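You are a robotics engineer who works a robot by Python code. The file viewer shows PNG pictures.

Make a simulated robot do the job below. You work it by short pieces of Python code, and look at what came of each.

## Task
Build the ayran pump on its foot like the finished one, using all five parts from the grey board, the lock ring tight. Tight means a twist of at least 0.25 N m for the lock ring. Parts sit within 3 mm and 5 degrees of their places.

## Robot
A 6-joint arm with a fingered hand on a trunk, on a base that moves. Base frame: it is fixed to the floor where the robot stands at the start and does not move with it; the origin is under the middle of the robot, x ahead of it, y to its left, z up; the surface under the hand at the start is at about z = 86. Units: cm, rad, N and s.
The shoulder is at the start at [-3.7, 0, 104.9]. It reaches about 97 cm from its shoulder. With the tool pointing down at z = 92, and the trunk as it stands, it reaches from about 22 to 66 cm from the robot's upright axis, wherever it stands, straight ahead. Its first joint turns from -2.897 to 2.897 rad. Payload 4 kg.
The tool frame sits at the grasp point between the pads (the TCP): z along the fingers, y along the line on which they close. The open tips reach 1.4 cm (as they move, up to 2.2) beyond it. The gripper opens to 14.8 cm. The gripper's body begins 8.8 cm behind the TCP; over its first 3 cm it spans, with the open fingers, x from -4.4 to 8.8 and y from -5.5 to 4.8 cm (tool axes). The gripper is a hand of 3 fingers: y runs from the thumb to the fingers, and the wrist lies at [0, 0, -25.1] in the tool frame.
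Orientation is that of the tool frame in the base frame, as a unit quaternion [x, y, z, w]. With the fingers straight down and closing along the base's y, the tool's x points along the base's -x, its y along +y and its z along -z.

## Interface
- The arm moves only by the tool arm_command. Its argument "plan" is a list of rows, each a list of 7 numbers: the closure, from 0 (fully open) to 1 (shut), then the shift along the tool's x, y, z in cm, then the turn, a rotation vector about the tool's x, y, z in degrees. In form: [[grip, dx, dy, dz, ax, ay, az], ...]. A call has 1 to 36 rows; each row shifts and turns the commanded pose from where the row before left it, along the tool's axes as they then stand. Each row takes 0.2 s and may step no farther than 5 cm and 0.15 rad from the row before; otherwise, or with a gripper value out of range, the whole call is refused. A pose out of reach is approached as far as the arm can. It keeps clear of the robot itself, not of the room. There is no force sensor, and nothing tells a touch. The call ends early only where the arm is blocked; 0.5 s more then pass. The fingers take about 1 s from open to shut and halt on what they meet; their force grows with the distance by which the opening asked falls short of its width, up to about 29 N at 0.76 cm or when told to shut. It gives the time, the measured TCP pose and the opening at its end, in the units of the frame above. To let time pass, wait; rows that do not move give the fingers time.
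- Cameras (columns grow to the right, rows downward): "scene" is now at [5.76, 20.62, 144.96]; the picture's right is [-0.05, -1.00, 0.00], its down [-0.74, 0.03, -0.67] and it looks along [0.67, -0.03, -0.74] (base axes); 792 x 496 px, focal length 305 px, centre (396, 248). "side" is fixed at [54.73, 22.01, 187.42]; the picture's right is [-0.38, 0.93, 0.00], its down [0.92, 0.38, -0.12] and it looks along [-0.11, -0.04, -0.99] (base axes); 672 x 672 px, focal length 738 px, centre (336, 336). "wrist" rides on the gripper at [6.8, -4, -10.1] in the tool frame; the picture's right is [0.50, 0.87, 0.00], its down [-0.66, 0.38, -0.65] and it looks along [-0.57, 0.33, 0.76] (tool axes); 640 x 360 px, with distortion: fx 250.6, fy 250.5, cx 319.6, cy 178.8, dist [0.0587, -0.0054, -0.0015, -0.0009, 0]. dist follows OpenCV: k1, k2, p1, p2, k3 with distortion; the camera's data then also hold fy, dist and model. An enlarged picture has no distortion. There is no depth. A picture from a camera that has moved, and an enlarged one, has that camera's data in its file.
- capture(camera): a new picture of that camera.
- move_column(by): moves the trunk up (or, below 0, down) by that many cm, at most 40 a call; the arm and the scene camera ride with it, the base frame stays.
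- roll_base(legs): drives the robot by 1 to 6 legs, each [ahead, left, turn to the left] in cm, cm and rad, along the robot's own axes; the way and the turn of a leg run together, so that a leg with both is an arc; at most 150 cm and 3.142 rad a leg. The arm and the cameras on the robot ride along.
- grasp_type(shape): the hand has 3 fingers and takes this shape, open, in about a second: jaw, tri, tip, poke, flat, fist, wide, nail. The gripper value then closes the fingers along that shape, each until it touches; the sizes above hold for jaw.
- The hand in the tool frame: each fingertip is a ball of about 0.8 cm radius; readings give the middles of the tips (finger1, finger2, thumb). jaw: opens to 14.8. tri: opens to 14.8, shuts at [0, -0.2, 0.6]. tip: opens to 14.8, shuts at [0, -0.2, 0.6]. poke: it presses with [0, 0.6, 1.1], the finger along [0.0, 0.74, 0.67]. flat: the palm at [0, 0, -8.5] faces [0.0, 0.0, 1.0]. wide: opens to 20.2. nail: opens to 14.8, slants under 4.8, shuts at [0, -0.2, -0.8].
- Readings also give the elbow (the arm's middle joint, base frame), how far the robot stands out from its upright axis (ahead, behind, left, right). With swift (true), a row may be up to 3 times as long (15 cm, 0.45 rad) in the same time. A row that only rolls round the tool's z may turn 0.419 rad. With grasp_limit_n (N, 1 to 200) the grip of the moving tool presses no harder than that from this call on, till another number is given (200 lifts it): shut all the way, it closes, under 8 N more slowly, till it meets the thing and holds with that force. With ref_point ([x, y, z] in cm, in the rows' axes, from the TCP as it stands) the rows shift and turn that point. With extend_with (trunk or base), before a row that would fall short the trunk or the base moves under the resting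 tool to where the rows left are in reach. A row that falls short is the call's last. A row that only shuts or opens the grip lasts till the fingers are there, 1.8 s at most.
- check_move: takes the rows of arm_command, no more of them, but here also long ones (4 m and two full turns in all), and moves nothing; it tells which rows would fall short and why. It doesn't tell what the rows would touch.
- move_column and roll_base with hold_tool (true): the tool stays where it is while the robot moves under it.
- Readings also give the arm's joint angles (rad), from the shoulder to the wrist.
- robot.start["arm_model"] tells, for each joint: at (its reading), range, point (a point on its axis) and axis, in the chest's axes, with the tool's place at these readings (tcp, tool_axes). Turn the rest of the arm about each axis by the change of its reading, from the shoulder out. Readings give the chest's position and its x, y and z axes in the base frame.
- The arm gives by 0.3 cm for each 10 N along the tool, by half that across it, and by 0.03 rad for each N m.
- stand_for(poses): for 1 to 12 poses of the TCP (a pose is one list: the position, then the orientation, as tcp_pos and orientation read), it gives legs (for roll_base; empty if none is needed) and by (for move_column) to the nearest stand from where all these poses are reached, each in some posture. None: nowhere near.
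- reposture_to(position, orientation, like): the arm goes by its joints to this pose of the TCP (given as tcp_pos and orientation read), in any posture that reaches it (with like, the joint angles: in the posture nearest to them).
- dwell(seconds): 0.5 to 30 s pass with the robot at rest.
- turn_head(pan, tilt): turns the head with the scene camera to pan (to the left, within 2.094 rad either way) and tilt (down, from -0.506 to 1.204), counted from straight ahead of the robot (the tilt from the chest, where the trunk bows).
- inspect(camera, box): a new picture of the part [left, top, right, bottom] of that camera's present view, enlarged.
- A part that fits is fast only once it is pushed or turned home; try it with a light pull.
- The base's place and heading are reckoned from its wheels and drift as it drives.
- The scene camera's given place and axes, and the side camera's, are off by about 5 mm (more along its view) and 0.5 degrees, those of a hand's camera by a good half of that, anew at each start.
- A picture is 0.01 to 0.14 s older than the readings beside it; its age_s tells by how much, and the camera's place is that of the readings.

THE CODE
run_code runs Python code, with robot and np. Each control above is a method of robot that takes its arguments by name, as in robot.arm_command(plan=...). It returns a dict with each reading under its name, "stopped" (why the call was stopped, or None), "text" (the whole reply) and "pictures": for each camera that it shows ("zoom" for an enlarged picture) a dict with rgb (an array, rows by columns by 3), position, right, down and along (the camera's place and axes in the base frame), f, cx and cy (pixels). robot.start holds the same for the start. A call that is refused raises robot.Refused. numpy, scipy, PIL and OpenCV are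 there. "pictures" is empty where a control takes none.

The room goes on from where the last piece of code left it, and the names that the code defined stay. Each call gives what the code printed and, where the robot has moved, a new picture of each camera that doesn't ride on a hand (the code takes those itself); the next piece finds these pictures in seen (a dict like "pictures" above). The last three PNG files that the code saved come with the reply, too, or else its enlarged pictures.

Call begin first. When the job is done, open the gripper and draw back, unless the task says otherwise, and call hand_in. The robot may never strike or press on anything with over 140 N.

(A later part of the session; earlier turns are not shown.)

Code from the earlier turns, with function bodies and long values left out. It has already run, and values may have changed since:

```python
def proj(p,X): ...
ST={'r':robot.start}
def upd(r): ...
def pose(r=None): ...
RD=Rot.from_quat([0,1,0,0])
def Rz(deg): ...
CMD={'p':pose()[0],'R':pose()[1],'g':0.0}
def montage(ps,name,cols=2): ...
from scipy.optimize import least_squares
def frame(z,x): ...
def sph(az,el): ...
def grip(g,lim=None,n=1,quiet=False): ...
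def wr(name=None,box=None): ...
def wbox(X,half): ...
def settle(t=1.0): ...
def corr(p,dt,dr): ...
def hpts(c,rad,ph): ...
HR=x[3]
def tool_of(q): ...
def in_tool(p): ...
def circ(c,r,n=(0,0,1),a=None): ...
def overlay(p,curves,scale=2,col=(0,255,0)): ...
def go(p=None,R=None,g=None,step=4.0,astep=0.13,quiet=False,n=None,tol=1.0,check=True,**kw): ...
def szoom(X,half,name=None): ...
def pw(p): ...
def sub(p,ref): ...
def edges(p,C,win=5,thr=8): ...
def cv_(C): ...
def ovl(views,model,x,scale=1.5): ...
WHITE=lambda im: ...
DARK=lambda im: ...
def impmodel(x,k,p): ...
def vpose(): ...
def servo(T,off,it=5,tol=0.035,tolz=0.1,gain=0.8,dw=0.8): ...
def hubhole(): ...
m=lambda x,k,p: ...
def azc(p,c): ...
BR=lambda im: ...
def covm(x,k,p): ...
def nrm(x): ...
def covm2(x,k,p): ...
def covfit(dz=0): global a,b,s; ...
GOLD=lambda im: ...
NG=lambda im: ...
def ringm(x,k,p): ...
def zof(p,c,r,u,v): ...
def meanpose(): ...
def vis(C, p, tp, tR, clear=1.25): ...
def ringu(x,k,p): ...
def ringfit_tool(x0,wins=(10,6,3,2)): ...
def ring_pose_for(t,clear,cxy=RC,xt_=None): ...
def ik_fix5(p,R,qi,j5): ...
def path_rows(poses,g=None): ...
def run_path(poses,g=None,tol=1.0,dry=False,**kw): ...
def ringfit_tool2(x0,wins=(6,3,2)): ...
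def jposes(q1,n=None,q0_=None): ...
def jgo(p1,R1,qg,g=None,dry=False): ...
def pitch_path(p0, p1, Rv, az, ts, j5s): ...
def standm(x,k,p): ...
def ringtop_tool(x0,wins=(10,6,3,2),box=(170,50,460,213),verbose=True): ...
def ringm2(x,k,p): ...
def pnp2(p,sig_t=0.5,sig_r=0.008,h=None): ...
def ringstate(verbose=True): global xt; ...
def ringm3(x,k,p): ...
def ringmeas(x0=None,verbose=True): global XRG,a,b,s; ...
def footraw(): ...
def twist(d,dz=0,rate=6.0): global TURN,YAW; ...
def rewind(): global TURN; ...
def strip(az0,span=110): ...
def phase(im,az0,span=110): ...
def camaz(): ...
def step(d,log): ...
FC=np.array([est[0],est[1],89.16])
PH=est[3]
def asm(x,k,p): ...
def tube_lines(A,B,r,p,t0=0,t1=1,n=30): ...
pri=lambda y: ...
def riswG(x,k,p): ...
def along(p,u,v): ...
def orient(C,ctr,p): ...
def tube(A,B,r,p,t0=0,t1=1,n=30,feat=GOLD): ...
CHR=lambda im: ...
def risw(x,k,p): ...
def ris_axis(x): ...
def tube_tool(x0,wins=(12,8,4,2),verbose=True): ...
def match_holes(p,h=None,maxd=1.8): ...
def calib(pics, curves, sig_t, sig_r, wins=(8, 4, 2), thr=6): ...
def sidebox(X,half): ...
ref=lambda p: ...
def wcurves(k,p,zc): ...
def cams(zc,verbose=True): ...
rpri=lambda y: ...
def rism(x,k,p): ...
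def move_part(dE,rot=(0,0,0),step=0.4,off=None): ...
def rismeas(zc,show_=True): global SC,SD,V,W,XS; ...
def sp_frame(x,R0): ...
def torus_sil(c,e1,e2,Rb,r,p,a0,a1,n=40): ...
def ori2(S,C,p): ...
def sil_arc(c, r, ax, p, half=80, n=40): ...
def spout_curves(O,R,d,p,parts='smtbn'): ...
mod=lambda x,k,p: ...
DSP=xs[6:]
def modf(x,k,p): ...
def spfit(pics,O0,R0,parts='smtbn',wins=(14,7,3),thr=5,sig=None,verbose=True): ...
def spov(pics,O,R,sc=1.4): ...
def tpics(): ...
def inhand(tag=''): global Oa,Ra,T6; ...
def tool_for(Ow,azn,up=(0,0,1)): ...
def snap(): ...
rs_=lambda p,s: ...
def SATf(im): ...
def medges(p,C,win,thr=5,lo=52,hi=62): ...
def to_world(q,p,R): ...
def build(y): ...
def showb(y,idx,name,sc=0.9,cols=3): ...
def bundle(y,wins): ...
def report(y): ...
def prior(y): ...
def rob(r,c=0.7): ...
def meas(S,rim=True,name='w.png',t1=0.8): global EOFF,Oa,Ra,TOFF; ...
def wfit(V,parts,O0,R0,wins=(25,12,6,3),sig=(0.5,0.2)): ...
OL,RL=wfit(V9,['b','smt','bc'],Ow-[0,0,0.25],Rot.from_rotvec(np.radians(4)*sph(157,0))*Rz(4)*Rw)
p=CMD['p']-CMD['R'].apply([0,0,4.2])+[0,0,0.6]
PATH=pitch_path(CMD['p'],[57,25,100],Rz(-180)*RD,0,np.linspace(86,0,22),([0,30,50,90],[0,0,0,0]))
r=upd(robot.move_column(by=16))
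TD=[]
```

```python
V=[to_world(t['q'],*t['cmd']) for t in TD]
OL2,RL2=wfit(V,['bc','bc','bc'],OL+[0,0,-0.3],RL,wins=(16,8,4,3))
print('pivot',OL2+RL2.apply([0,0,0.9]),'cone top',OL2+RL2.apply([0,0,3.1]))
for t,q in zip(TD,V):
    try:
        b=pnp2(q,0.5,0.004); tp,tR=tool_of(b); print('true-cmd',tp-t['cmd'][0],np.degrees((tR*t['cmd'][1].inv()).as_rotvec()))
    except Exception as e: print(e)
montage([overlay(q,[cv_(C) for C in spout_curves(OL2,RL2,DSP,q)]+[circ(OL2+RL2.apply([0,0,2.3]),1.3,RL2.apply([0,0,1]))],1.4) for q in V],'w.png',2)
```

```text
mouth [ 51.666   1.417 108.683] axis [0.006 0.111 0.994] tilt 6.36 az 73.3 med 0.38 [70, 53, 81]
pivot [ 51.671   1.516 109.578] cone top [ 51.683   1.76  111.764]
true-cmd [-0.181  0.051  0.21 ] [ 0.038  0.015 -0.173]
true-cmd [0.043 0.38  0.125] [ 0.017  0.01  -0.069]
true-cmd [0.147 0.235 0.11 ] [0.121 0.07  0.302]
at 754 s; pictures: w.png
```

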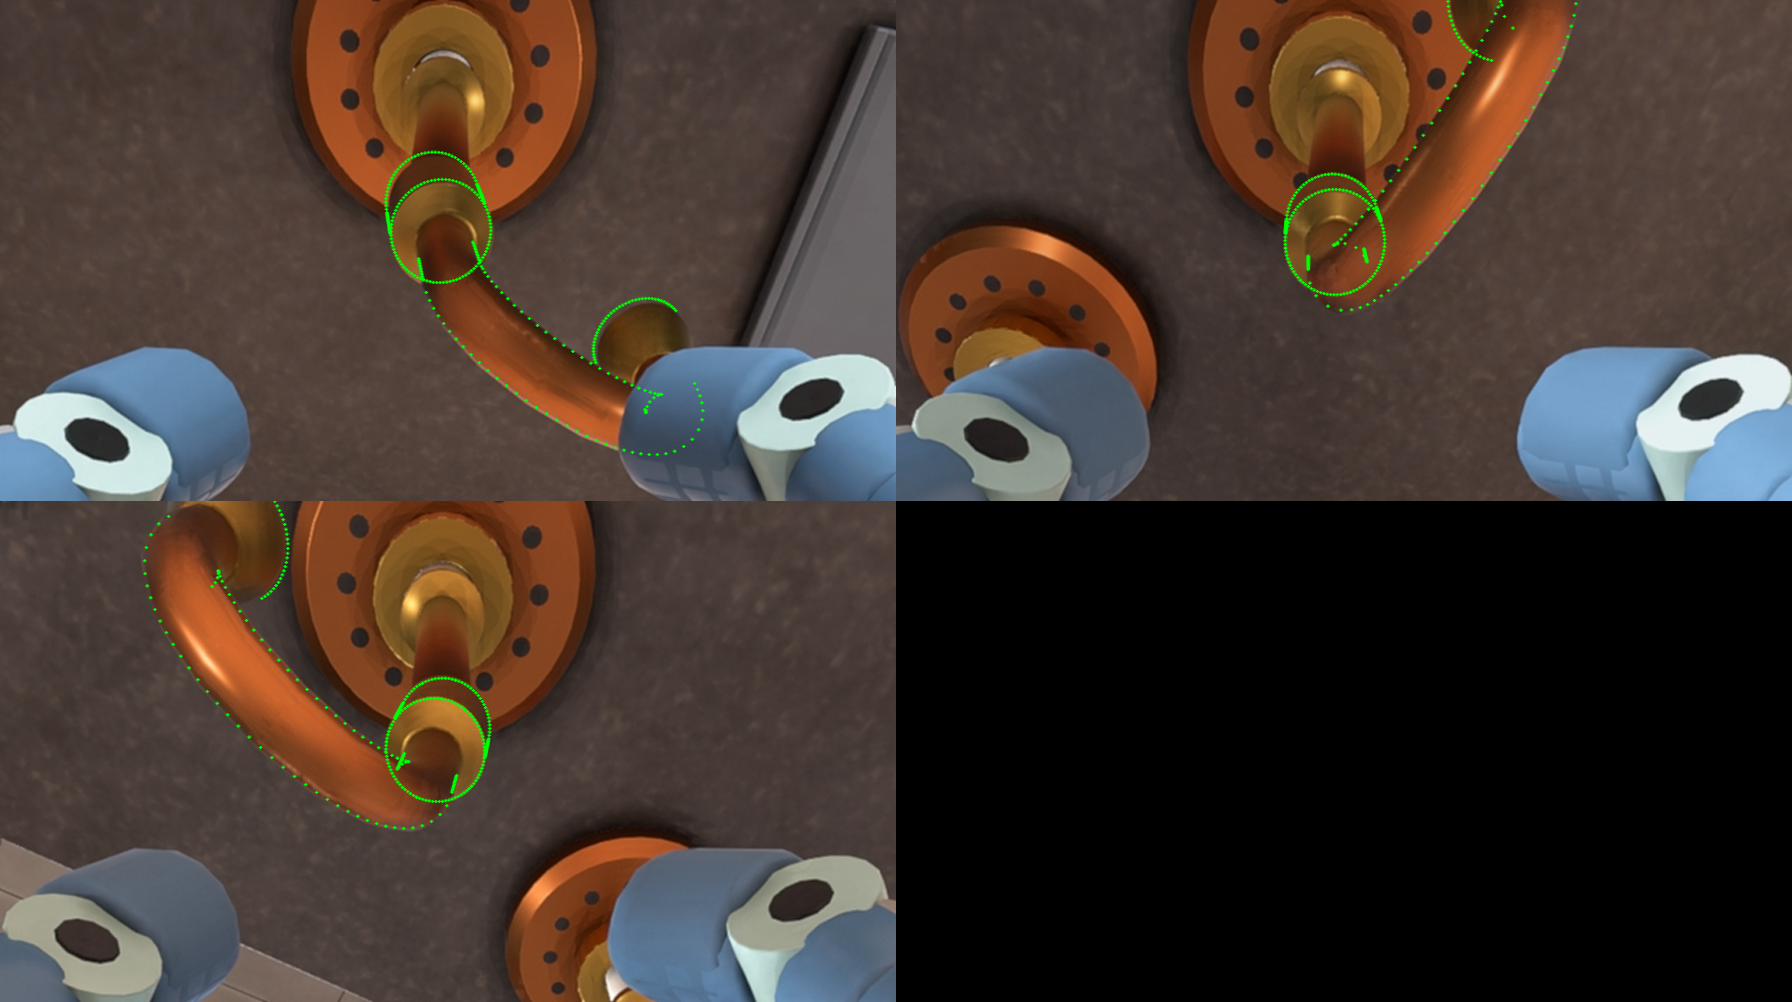

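```python
AX=np.array([51.70,1.55]); Y0=-16.6
go(R=Rz(-100)*RD,quiet=True); go(np.r_[AX,122],Rz(Y0)*RD,quiet=True)
go(np.r_[AX,118],step=1.0,quiet=True); go(np.r_[AX,113.1],step=0.8); settle(0.7)
def tdsnap():
    c=(CMD['p'].copy(),CMD['R'])
    return [to_world(in_tool(wr(box=b)),*c) for b in ([200,20,440,155],[240,100,560,280])]
V=tdsnap(); sc=szoom([51.8,2.5,112],50)
OL3,RL3=wfit(V,['smt','tb'],OL2,RL2,wins=(16,8,4,3))
print('pivot',OL3+RL3.apply([0,0,0.9]),'cone top',OL3+RL3.apply([0,0,3.1]))
montage(spov(V,OL3,RL3)+[sc],'w.png',2)
```

```text
t 762.9 p [ 51.87   1.65 113.43] err [0.17 0.1  0.33] Rerr(base,deg) [-0.02 -0.11 -0.31] w 6.07 stop None q [0.44, 0.442, 0.0, 1.457, 0.03, 1.182, -1.735]
mouth [ 51.681   1.574 108.569] axis [-0.007  0.089  0.996] tilt 5.12 az 73.4 med 0.32 [30, 98]
pivot [ 51.675   1.654 109.466] cone top [ 51.66    1.85  111.657]
at 764 s; pictures: scene, side, w.png
```

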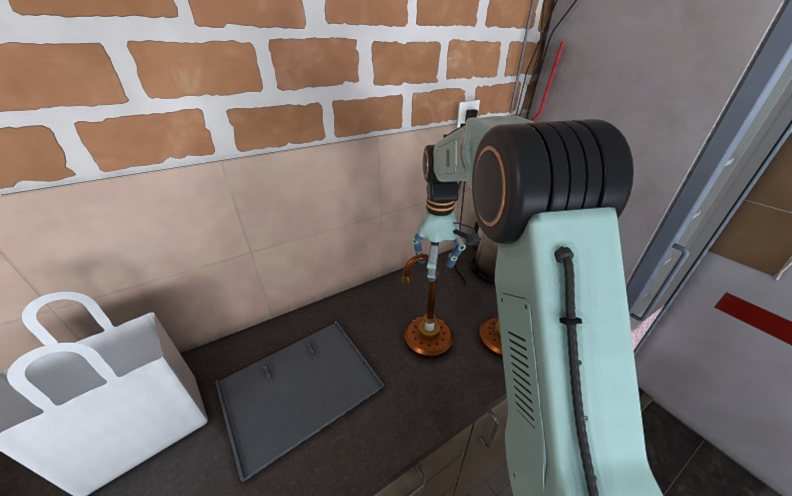

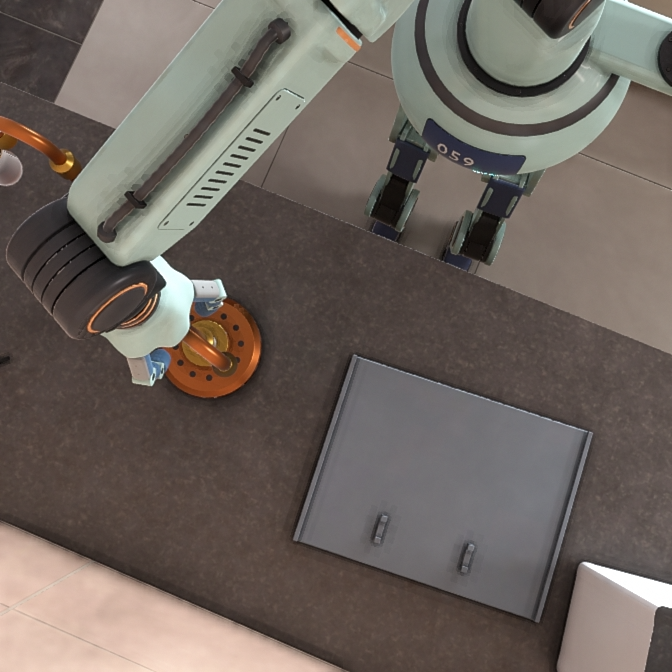

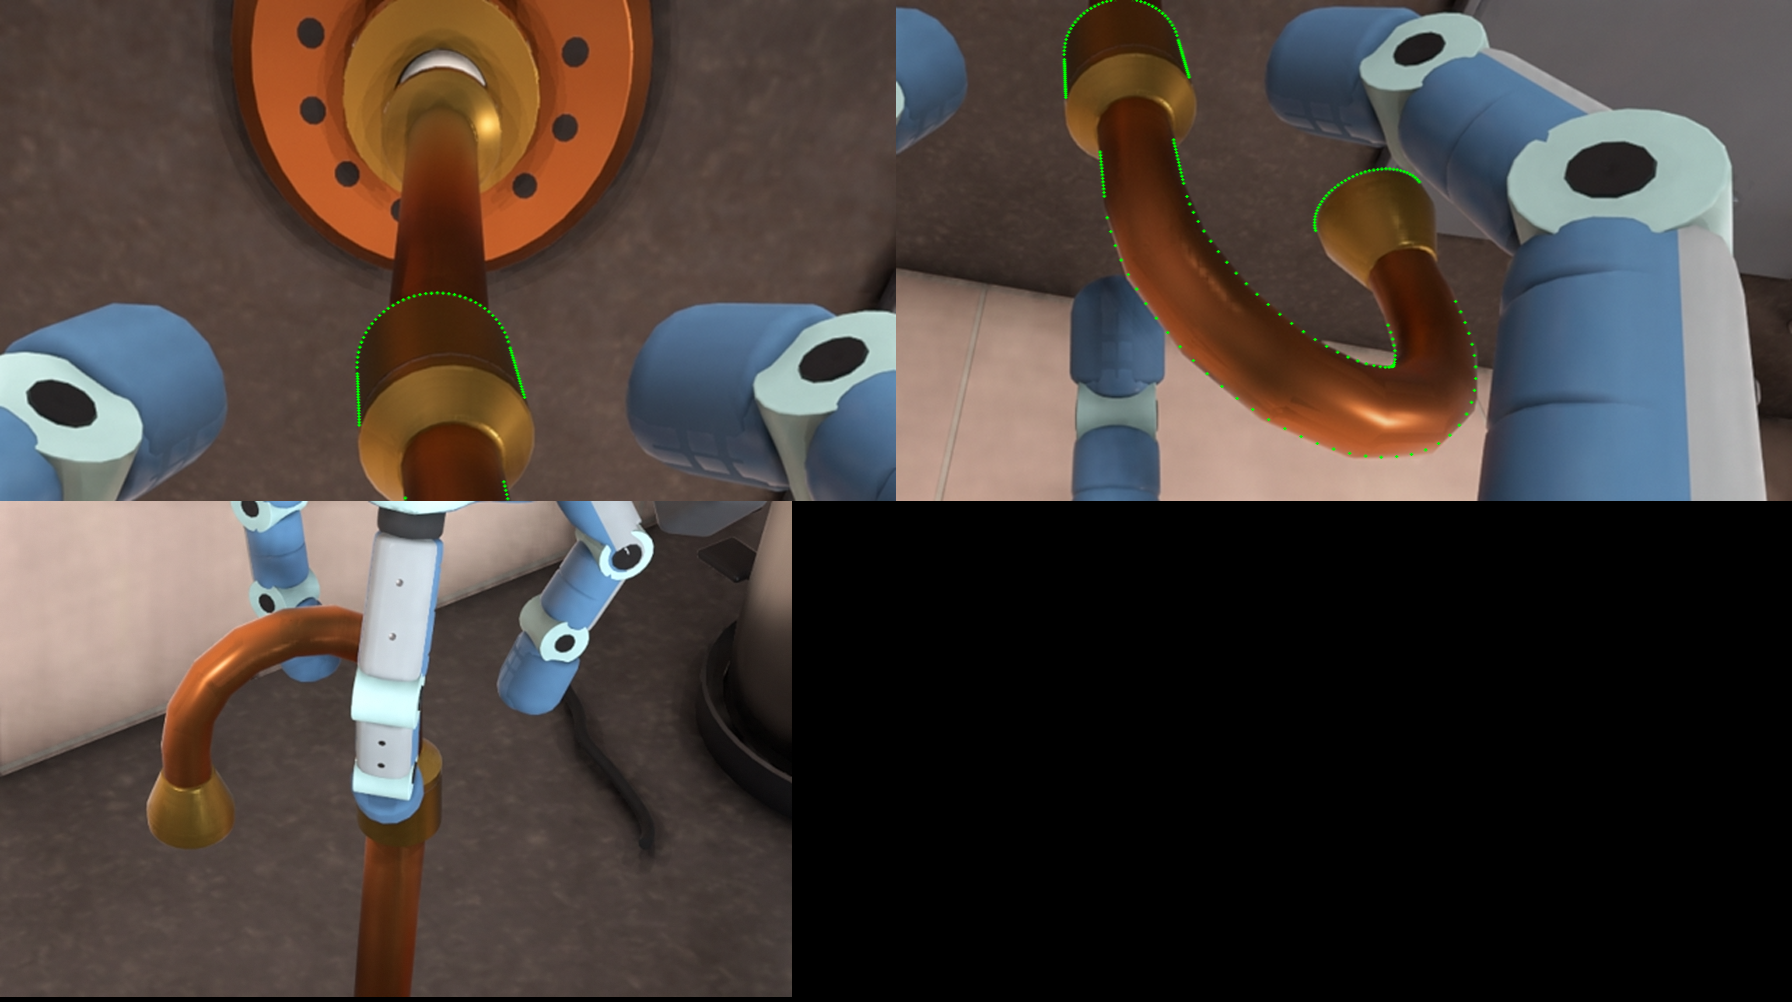

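```python
AX=np.array([51.69,1.63]); go(np.r_[AX,113.1],quiet=True)
def footref(): 
    q=szoom([51.7,1.7,89],30); return q
F0=footref()
grip(0.76,10); grip(1.0,10); settle(0.8); grip(1.0)
V=tdsnap(); OL4,RL4=wfit(V,['sm','b'],OL3,frame([0,0.03,1],sph(73.4,0)),wins=(20,10,5,3))
go(np.r_[AX,113.3],step=0.2,quiet=True)
go(R=Rz(Y0-20)*RD,astep=0.06); settle(0.6)
V2=tdsnap(); OL5,RL5=wfit(V2,['sm','b'],OL4+[0,0,0.2],Rz(-20)*RL4,wins=(20,10,5,3)); print(ST['r']['fingertips'])
F1=footref(); sc=szoom([51.8,2.5,112],50)
montage(spov(V2,OL5,RL5)+[F0,F1,sc],'w.png',2)
```

```text
g 0.76 w 3.73 [[2.14, 1.22, 0.49], [-1.98, 1.27, 0.51], [-0.02, -2.5, 0.54]] None
g 1.0 w 0.92 [[1.33, 0.61, 0.63], [-1.15, 0.62, 0.67], [0.02, -1.1, 0.45]] None
g 1.0 w 0.91 [[1.25, 0.61, 0.57], [-1.15, 0.62, 0.67], [0.02, -1.1, 0.45]] None
mouth [ 51.744   1.483 108.451] axis [-0.038  0.046  0.998] tilt 3.45 az 70.7 med 0.26 [16, 44]
t 769.8 p [ 51.8    1.84 113.47] err [0.11 0.21 0.17] Rerr(base,deg) [-0.04 -0.11  0.13] w 0.88 stop None q [0.438, 0.44, 0.0, 1.456, 0.03, 1.187, -1.388]
mouth [ 51.654   1.463 108.629] axis [0.013 0.075 0.997] tilt 4.38 az 51.2 med 0.4 [23, 41]
[[1.22, 0.71, 0.55], [-1.15, 0.62, 0.67], [0.02, -1.1, 0.45]]
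at 770 s; pictures: scene, side, w.png
```

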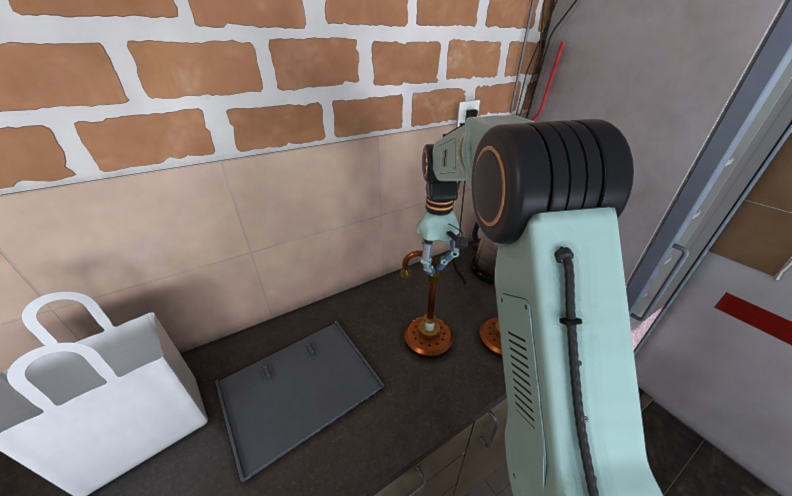

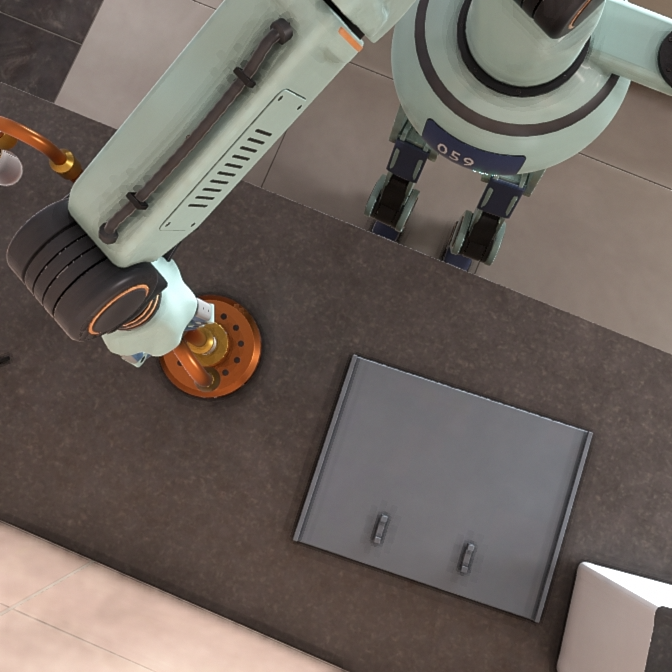

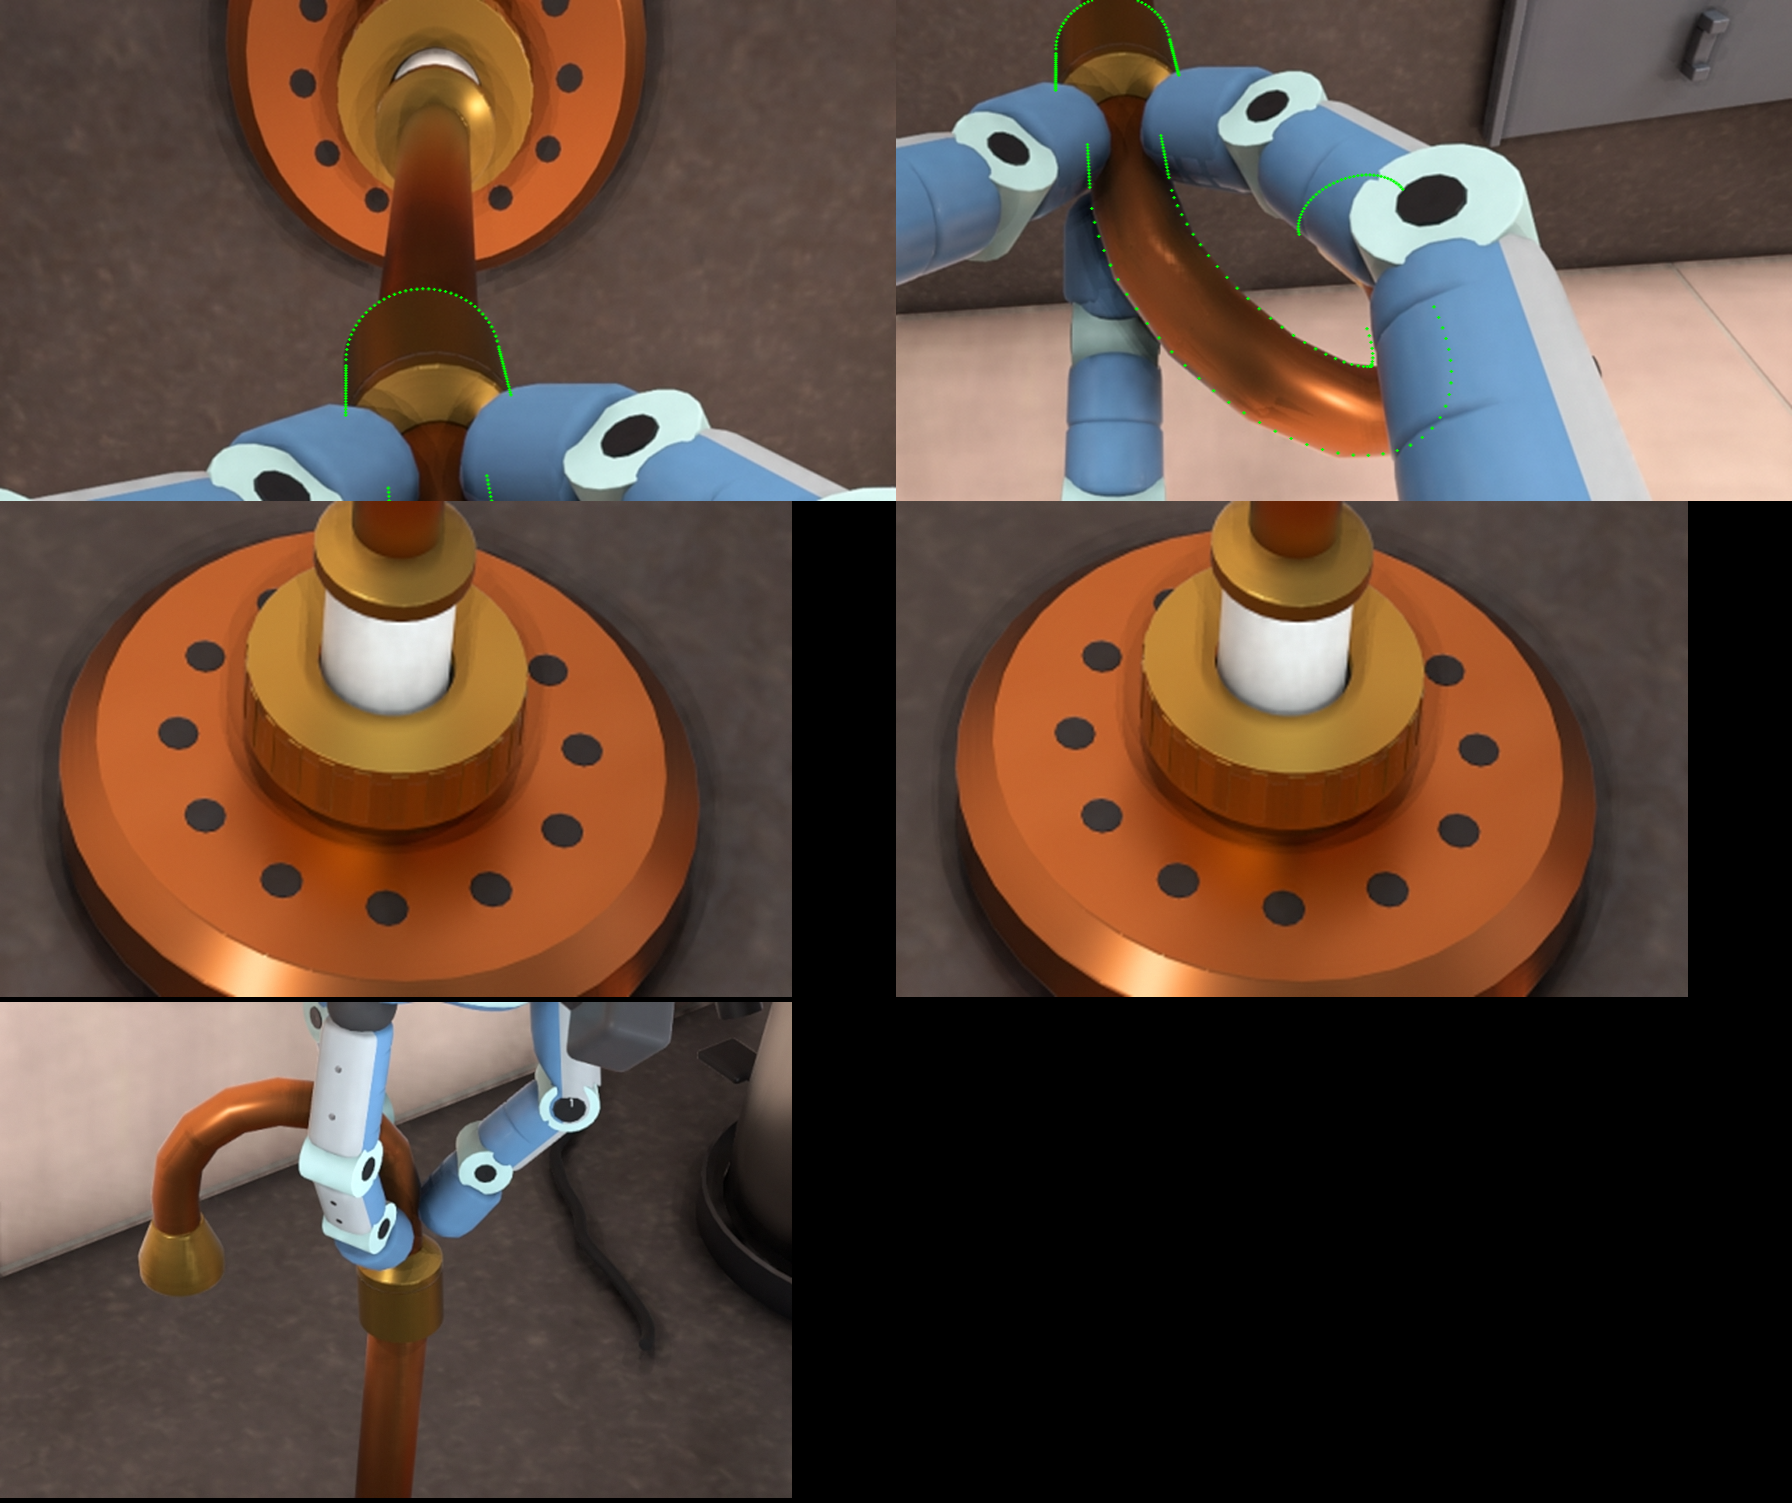

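```python
Oc,Rc=OL5,RL5; ycur=Y0-20; pics=[]
for yw in (-85,-133,-180.5):
    go(R=Rz(yw)*RD,astep=0.07,quiet=True); settle(0.5)
    c=np.r_[AX,0]; Oc=Rz(yw-ycur).apply(Oc-c)+c; Rc=Rz(yw-ycur)*Rc; ycur=yw
    V2=tdsnap(); Oc,Rc=wfit(V2,['sm','b'],Oc,Rc,wins=(16,8,4,3)); print(yw,ST['r']['fingertips'])
    pics.append(szoom([51.8,0.5,112],50))
F1=footref()
montage(spov(V2,Oc,Rc,1.2)+pics+[F1],'w.png',2)
```

```text
mouth [ 51.593   1.548 108.748] axis [0.065 0.043 0.997] tilt 4.46 az 4.4 med 0.28 [36, 35]
-85 [[1.22, 0.71, 0.55], [-1.23, 0.73, 0.5], [-0.02, -1.06, 0.56]]
mouth [ 51.608   1.585 108.596] axis [ 0.062 -0.002  0.998] tilt 3.55 az -46.0 med 0.36 [21, 39]
-133 [[1.26, 0.85, 0.7], [-1.23, 0.73, 0.5], [-0.02, -1.06, 0.56]]
mouth [ 51.555   1.638 108.408] axis [ 0.056 -0.015  0.998] tilt 3.32 az -95.9 med 0.42 [22, 25]
-180.5 [[1.26, 0.85, 0.7], [-1.23, 0.73, 0.5], [-0.02, -1.06, 0.56]]
at 780 s; pictures: scene, side, w.png
```

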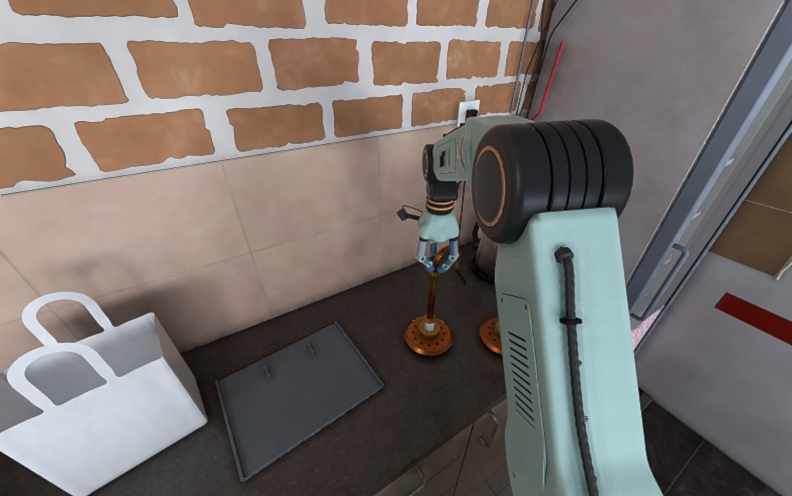

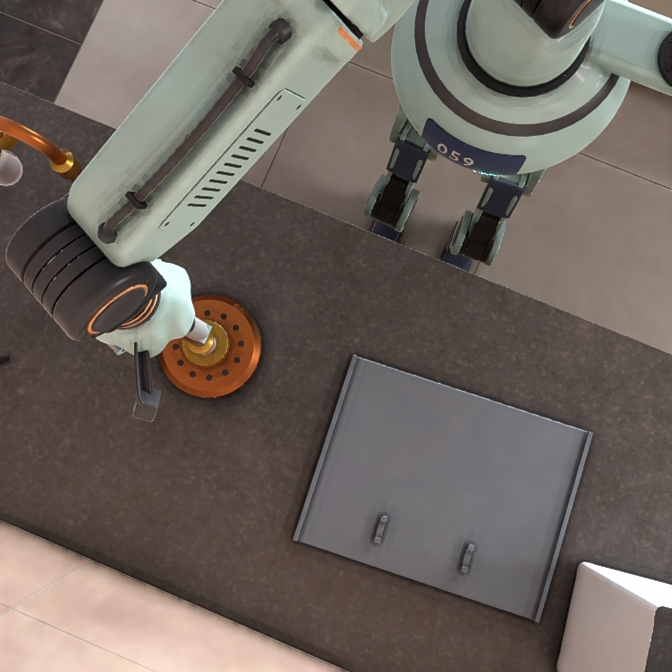

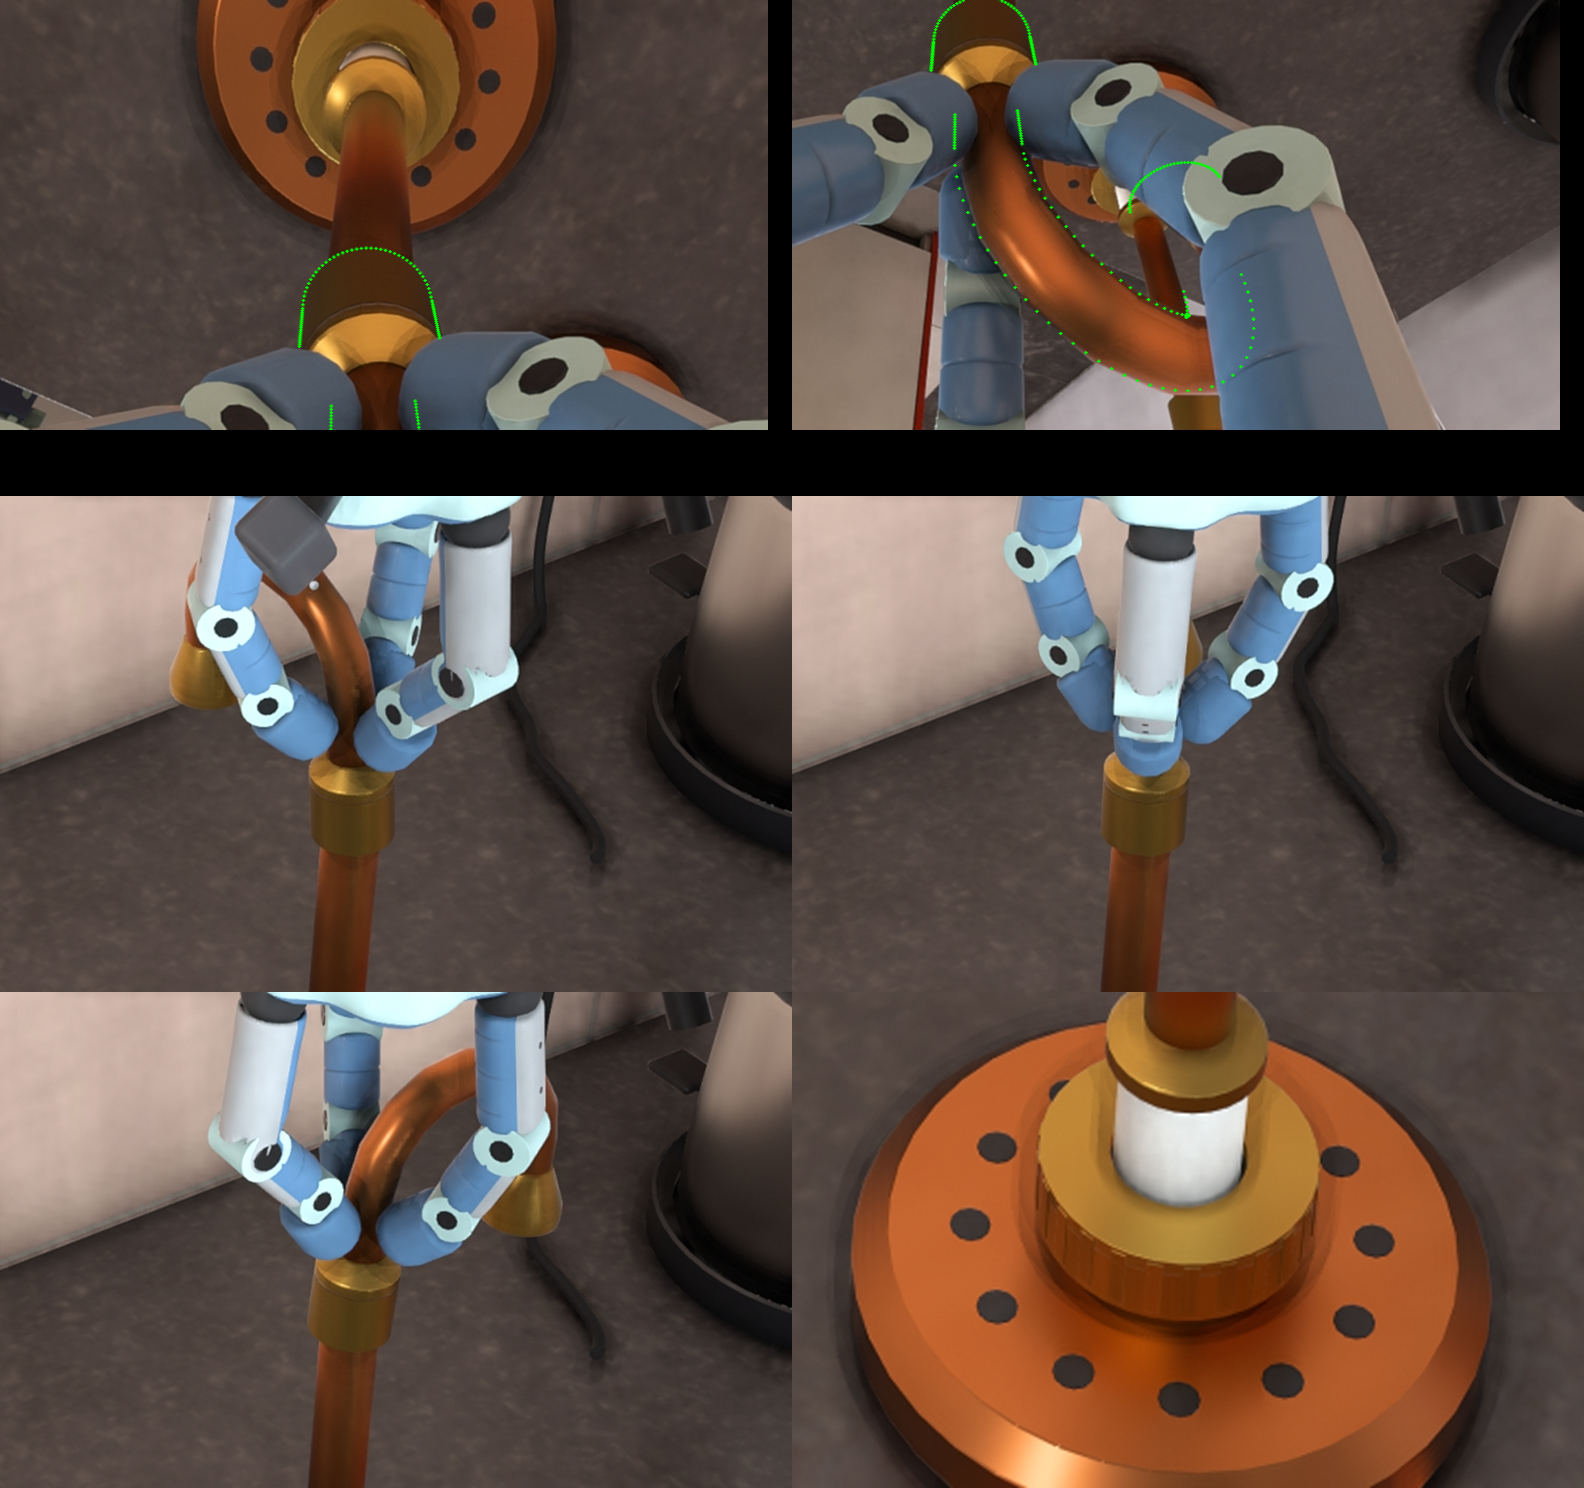

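```python
RB=np.array([51.745,1.744,95.3])
def gather(yaws=None):
    c=(CMD['p'].copy(),CMD['R'])
    W=[to_world(in_tool(wr(box=b)),*c) for b in ([200,10,440,145],[240,100,560,280])]
    a=szoom([51.7,1.7,92],42); b=sub(szoom([51.8,-0.5,111],44),a)
    return W,[a,b]
def joint(W,SCs,O0,R0,wparts=('sm','b'),sparts='smbn',wins=(14,7,4,3),name='w.png',T0=(51.85,1.78)):
    P=hpts(FC,HR,PH); hw=match_holes(W[0]); hs=match_holes(SCs[0])
    y=np.r_[O0,0,0,0,T0,np.zeros(12)]
    # first the holes alone
    def hres(y):
        return [(proj(corr(W[0],y[8:11],y[11:14]),P[hw[1]])-hw[0][:,:2]-.5).ravel()/0.25,(proj(corr(SCs[0],y[14:17],y[17:20]),P[hs[1]])-hs[0][:,:2]-.5).ravel()/0.25]
    yi=y.copy(); sg=np.r_[[0.5]*3,[0.1]*3,0.15,0.15,[0.25]*3,[0.003]*3,[0.5]*3,[0.01]*3]
    y=least_squares(lambda y:np.concatenate([(y-yi)/sg]+[rob(h,1.5) for h in hres(y)]),y,x_scale='jac').x
    def bld(y):
        O,R=sp_frame(y,R0); T=np.r_[y[6:8],110.2]
        Wc=[corr(q,y[8:11],y[11:14]) for q in W]; Sc=[corr(q,y[14:17],y[17:20]) for q in SCs]
        return [(Wc[0],spout_curves(O,R,DSP,Wc[0],wparts[0])+tube(RB,T,0.92,Wc[0],0.55,0.8,14)),(Wc[1],spout_curves(O,R,DSP,Wc[1],wparts[1])),
                (Sc[0],tube(RB,T,0.92,Sc[0],0.1,0.5,14)),(Sc[1],spout_curves(O,R,DSP,Sc[1],sparts)+tube(RB,T,0.92,Sc[1],0.45,0.8,14))]
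    for win in wins:
        E=[[medges(q,C,win) for C in cs] for q,cs in bld(y)]
        def f(y):
            o=[(y-yi)/sg]+[rob(h,1.5) for h in hres(y)]
            for (q,cs),es in zip(bld(y),E):
                for C,e in zip(cs,es):
                    if len(e): o.append(rob(((proj(q,cv_(C))[e[:,0].astype(int)]-e[:,1:3])*e[:,3:5]).sum(1)))
            return np.concatenate(o)
        s=least_squares(f,y,x_scale='jac',max_nfev=12); y=s.x
    O,R=sp_frame(y,R0); M=R.as_matrix()
    print('mouth',O,'axis',M[:,2],'tilt',np.degrees(np.arccos(M[2,2])).round(2),'az',np.degrees(np.arctan2(M[1,0],M[0,0])).round(1),'riser top',y[6:8],'med',np.median(abs(s.fun)).round(2),[sum(len(e) for e in es) for es in E],len(hw[0]),len(hs[0]),'\n  corr',y[8:])
    if name: montage([overlay(q,[cv_(C) for C in cs],1.15) for q,cs in bld(y)],name,2)
    return O,R,y
W,SCs=gather(); Oj,Rj,yj=joint(W,SCs,Oc+[0.2,0.15,0.2],Rc)
```

```text
mouth [ 51.758   1.806 108.84 ] axis [ 0.009 -0.078  0.997] tilt 4.48 az -89.5 riser top [51.767  1.771] med 0.28 [35, 22, 24, 152] 8 9 
  corr [-0.086  0.049 -0.149  0.003  0.003 -0.002 -0.031  0.182  0.431 -0.001
  0.007  0.006]
at 780 s; pictures: w.png
```

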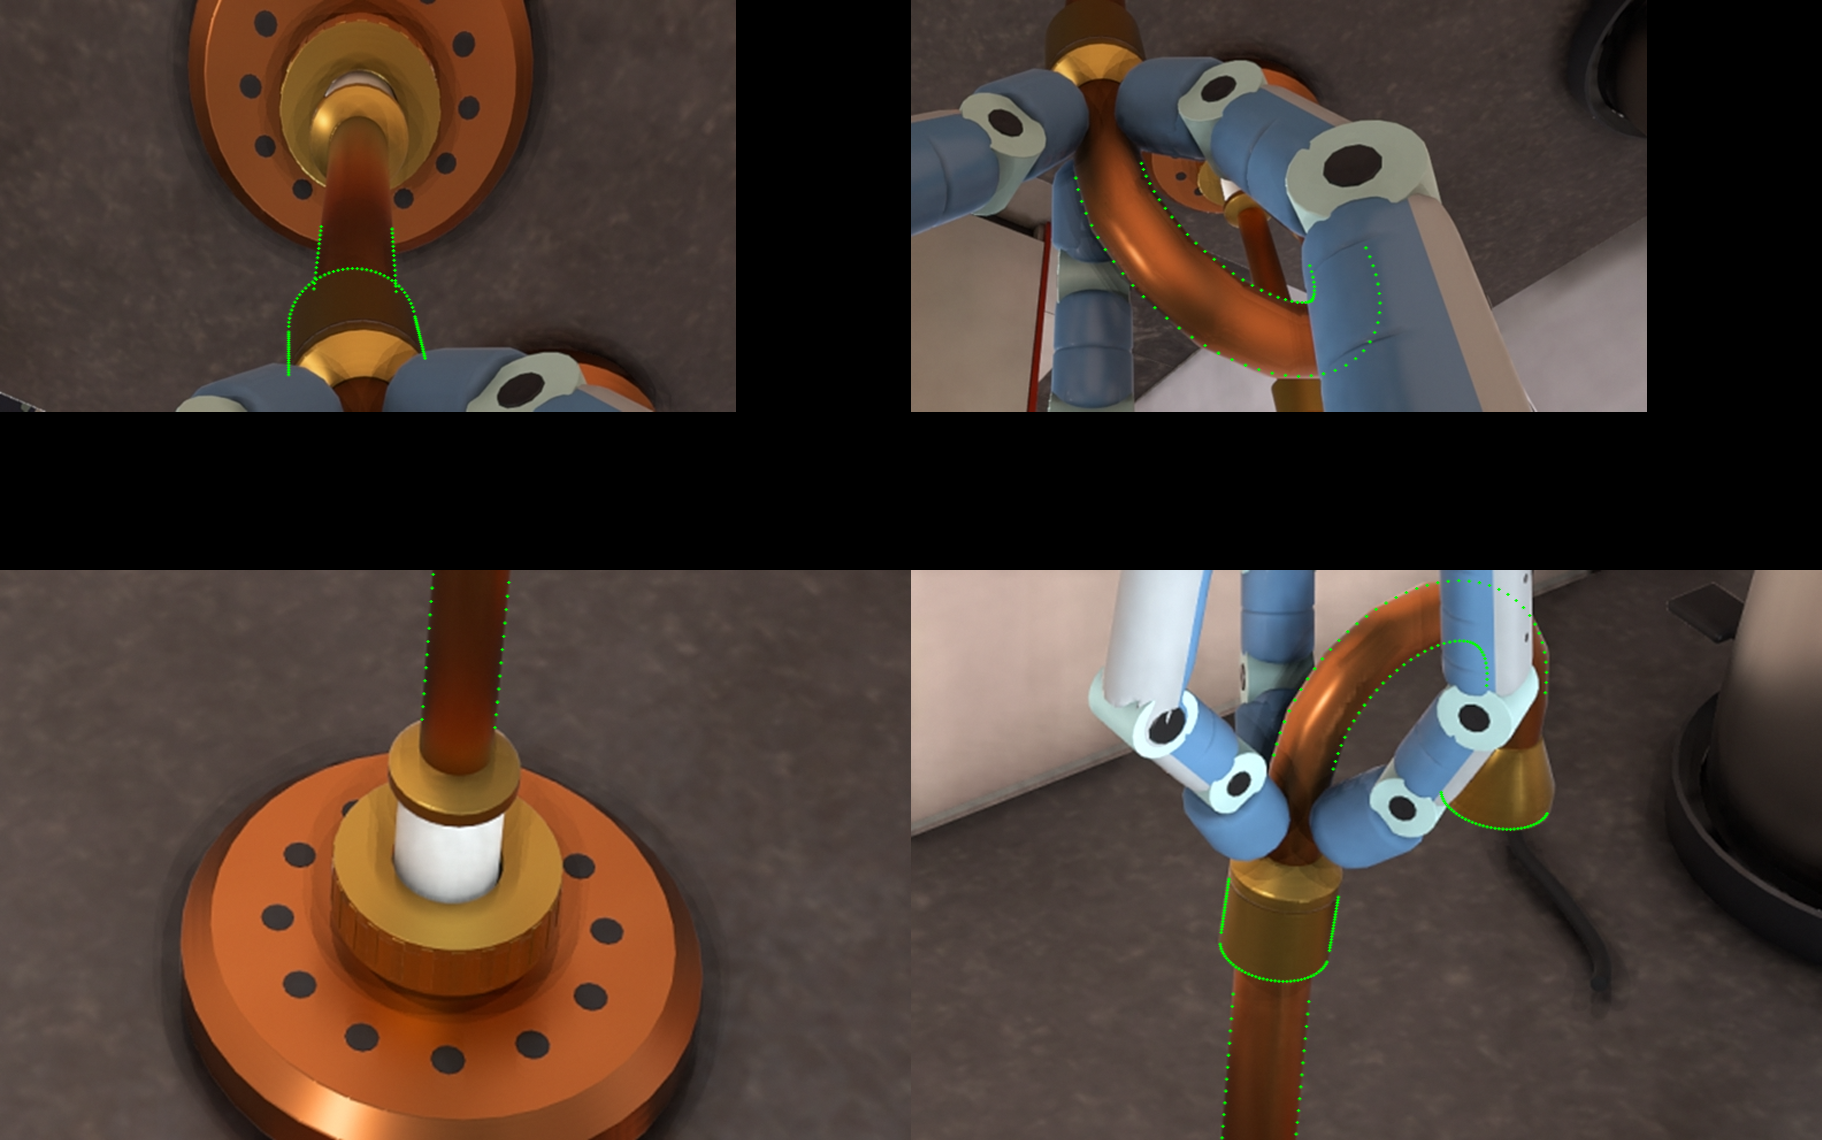

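```python
grip(1.0,22); settle(0.6)
W,SCs=gather(); Oj,Rj,yj=joint(W,SCs,Oj,Rj,wins=(8,4,3),name=None)
def straighten(Oj,Rj,yj,az=-92.0,dz=0):
    tp,tR=tool_of(corr(W[0],yj[8:11],yj[11:14])); piv=Oj+Rj.apply([0,0,0.7]); off=tR.inv().apply(piv-tp)
    dR=frame([0,0,1],sph(az,0))*Rj.inv(); print('turn',np.degrees(dR.as_rotvec()),'off',off)
    E=CMD['p']+CMD['R'].apply(off); R=dR*CMD['R']
    go(E+[0,0,dz]-R.apply(off),R,step=0.15,astep=0.02,quiet=True)
    return piv+[0,0,dz-0.7],dR*Rj
Oj,Rj=straighten(Oj,Rj,yj); settle(0.7)
W,SCs=gather(); Oj,Rj,yj=joint(W,SCs,Oj,Rj); print(ST['r']['fingertips'])
```

```text
g 1.0 w 0.85 [[1.22, 0.61, 0.55], [-1.02, 0.7, 0.6], [-0.04, -0.98, 0.54]] None
mouth [ 51.774   1.801 108.844] axis [ 0.002 -0.085  0.996] tilt 4.89 az -90.1 riser top [51.78   1.763] med 0.27 [36, 24, 24, 157] 8 9 
  corr [-0.064  0.03  -0.13   0.003  0.002 -0.002 -0.022  0.203  0.422 -0.001
  0.006  0.006]
turn [-4.887 -0.021 -1.907] off [ 0.014 -0.029  3.853]
mouth [ 51.805   1.793 108.864] axis [0.003 0.002 1.   ] tilt 0.22 az -92.3 riser top [51.797  1.763] med 0.36 [41, 19, 24, 154] 6 9 
  corr [-0.11   0.021 -0.194  0.004  0.003  0.001 -0.025  0.13   0.435 -0.001
  0.007  0.006]
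[[1.22, 0.61, 0.55], [-1.02, 0.7, 0.6], [-0.04, -0.98, 0.54]]
at 784 s; pictures: scene, side, w.png
```

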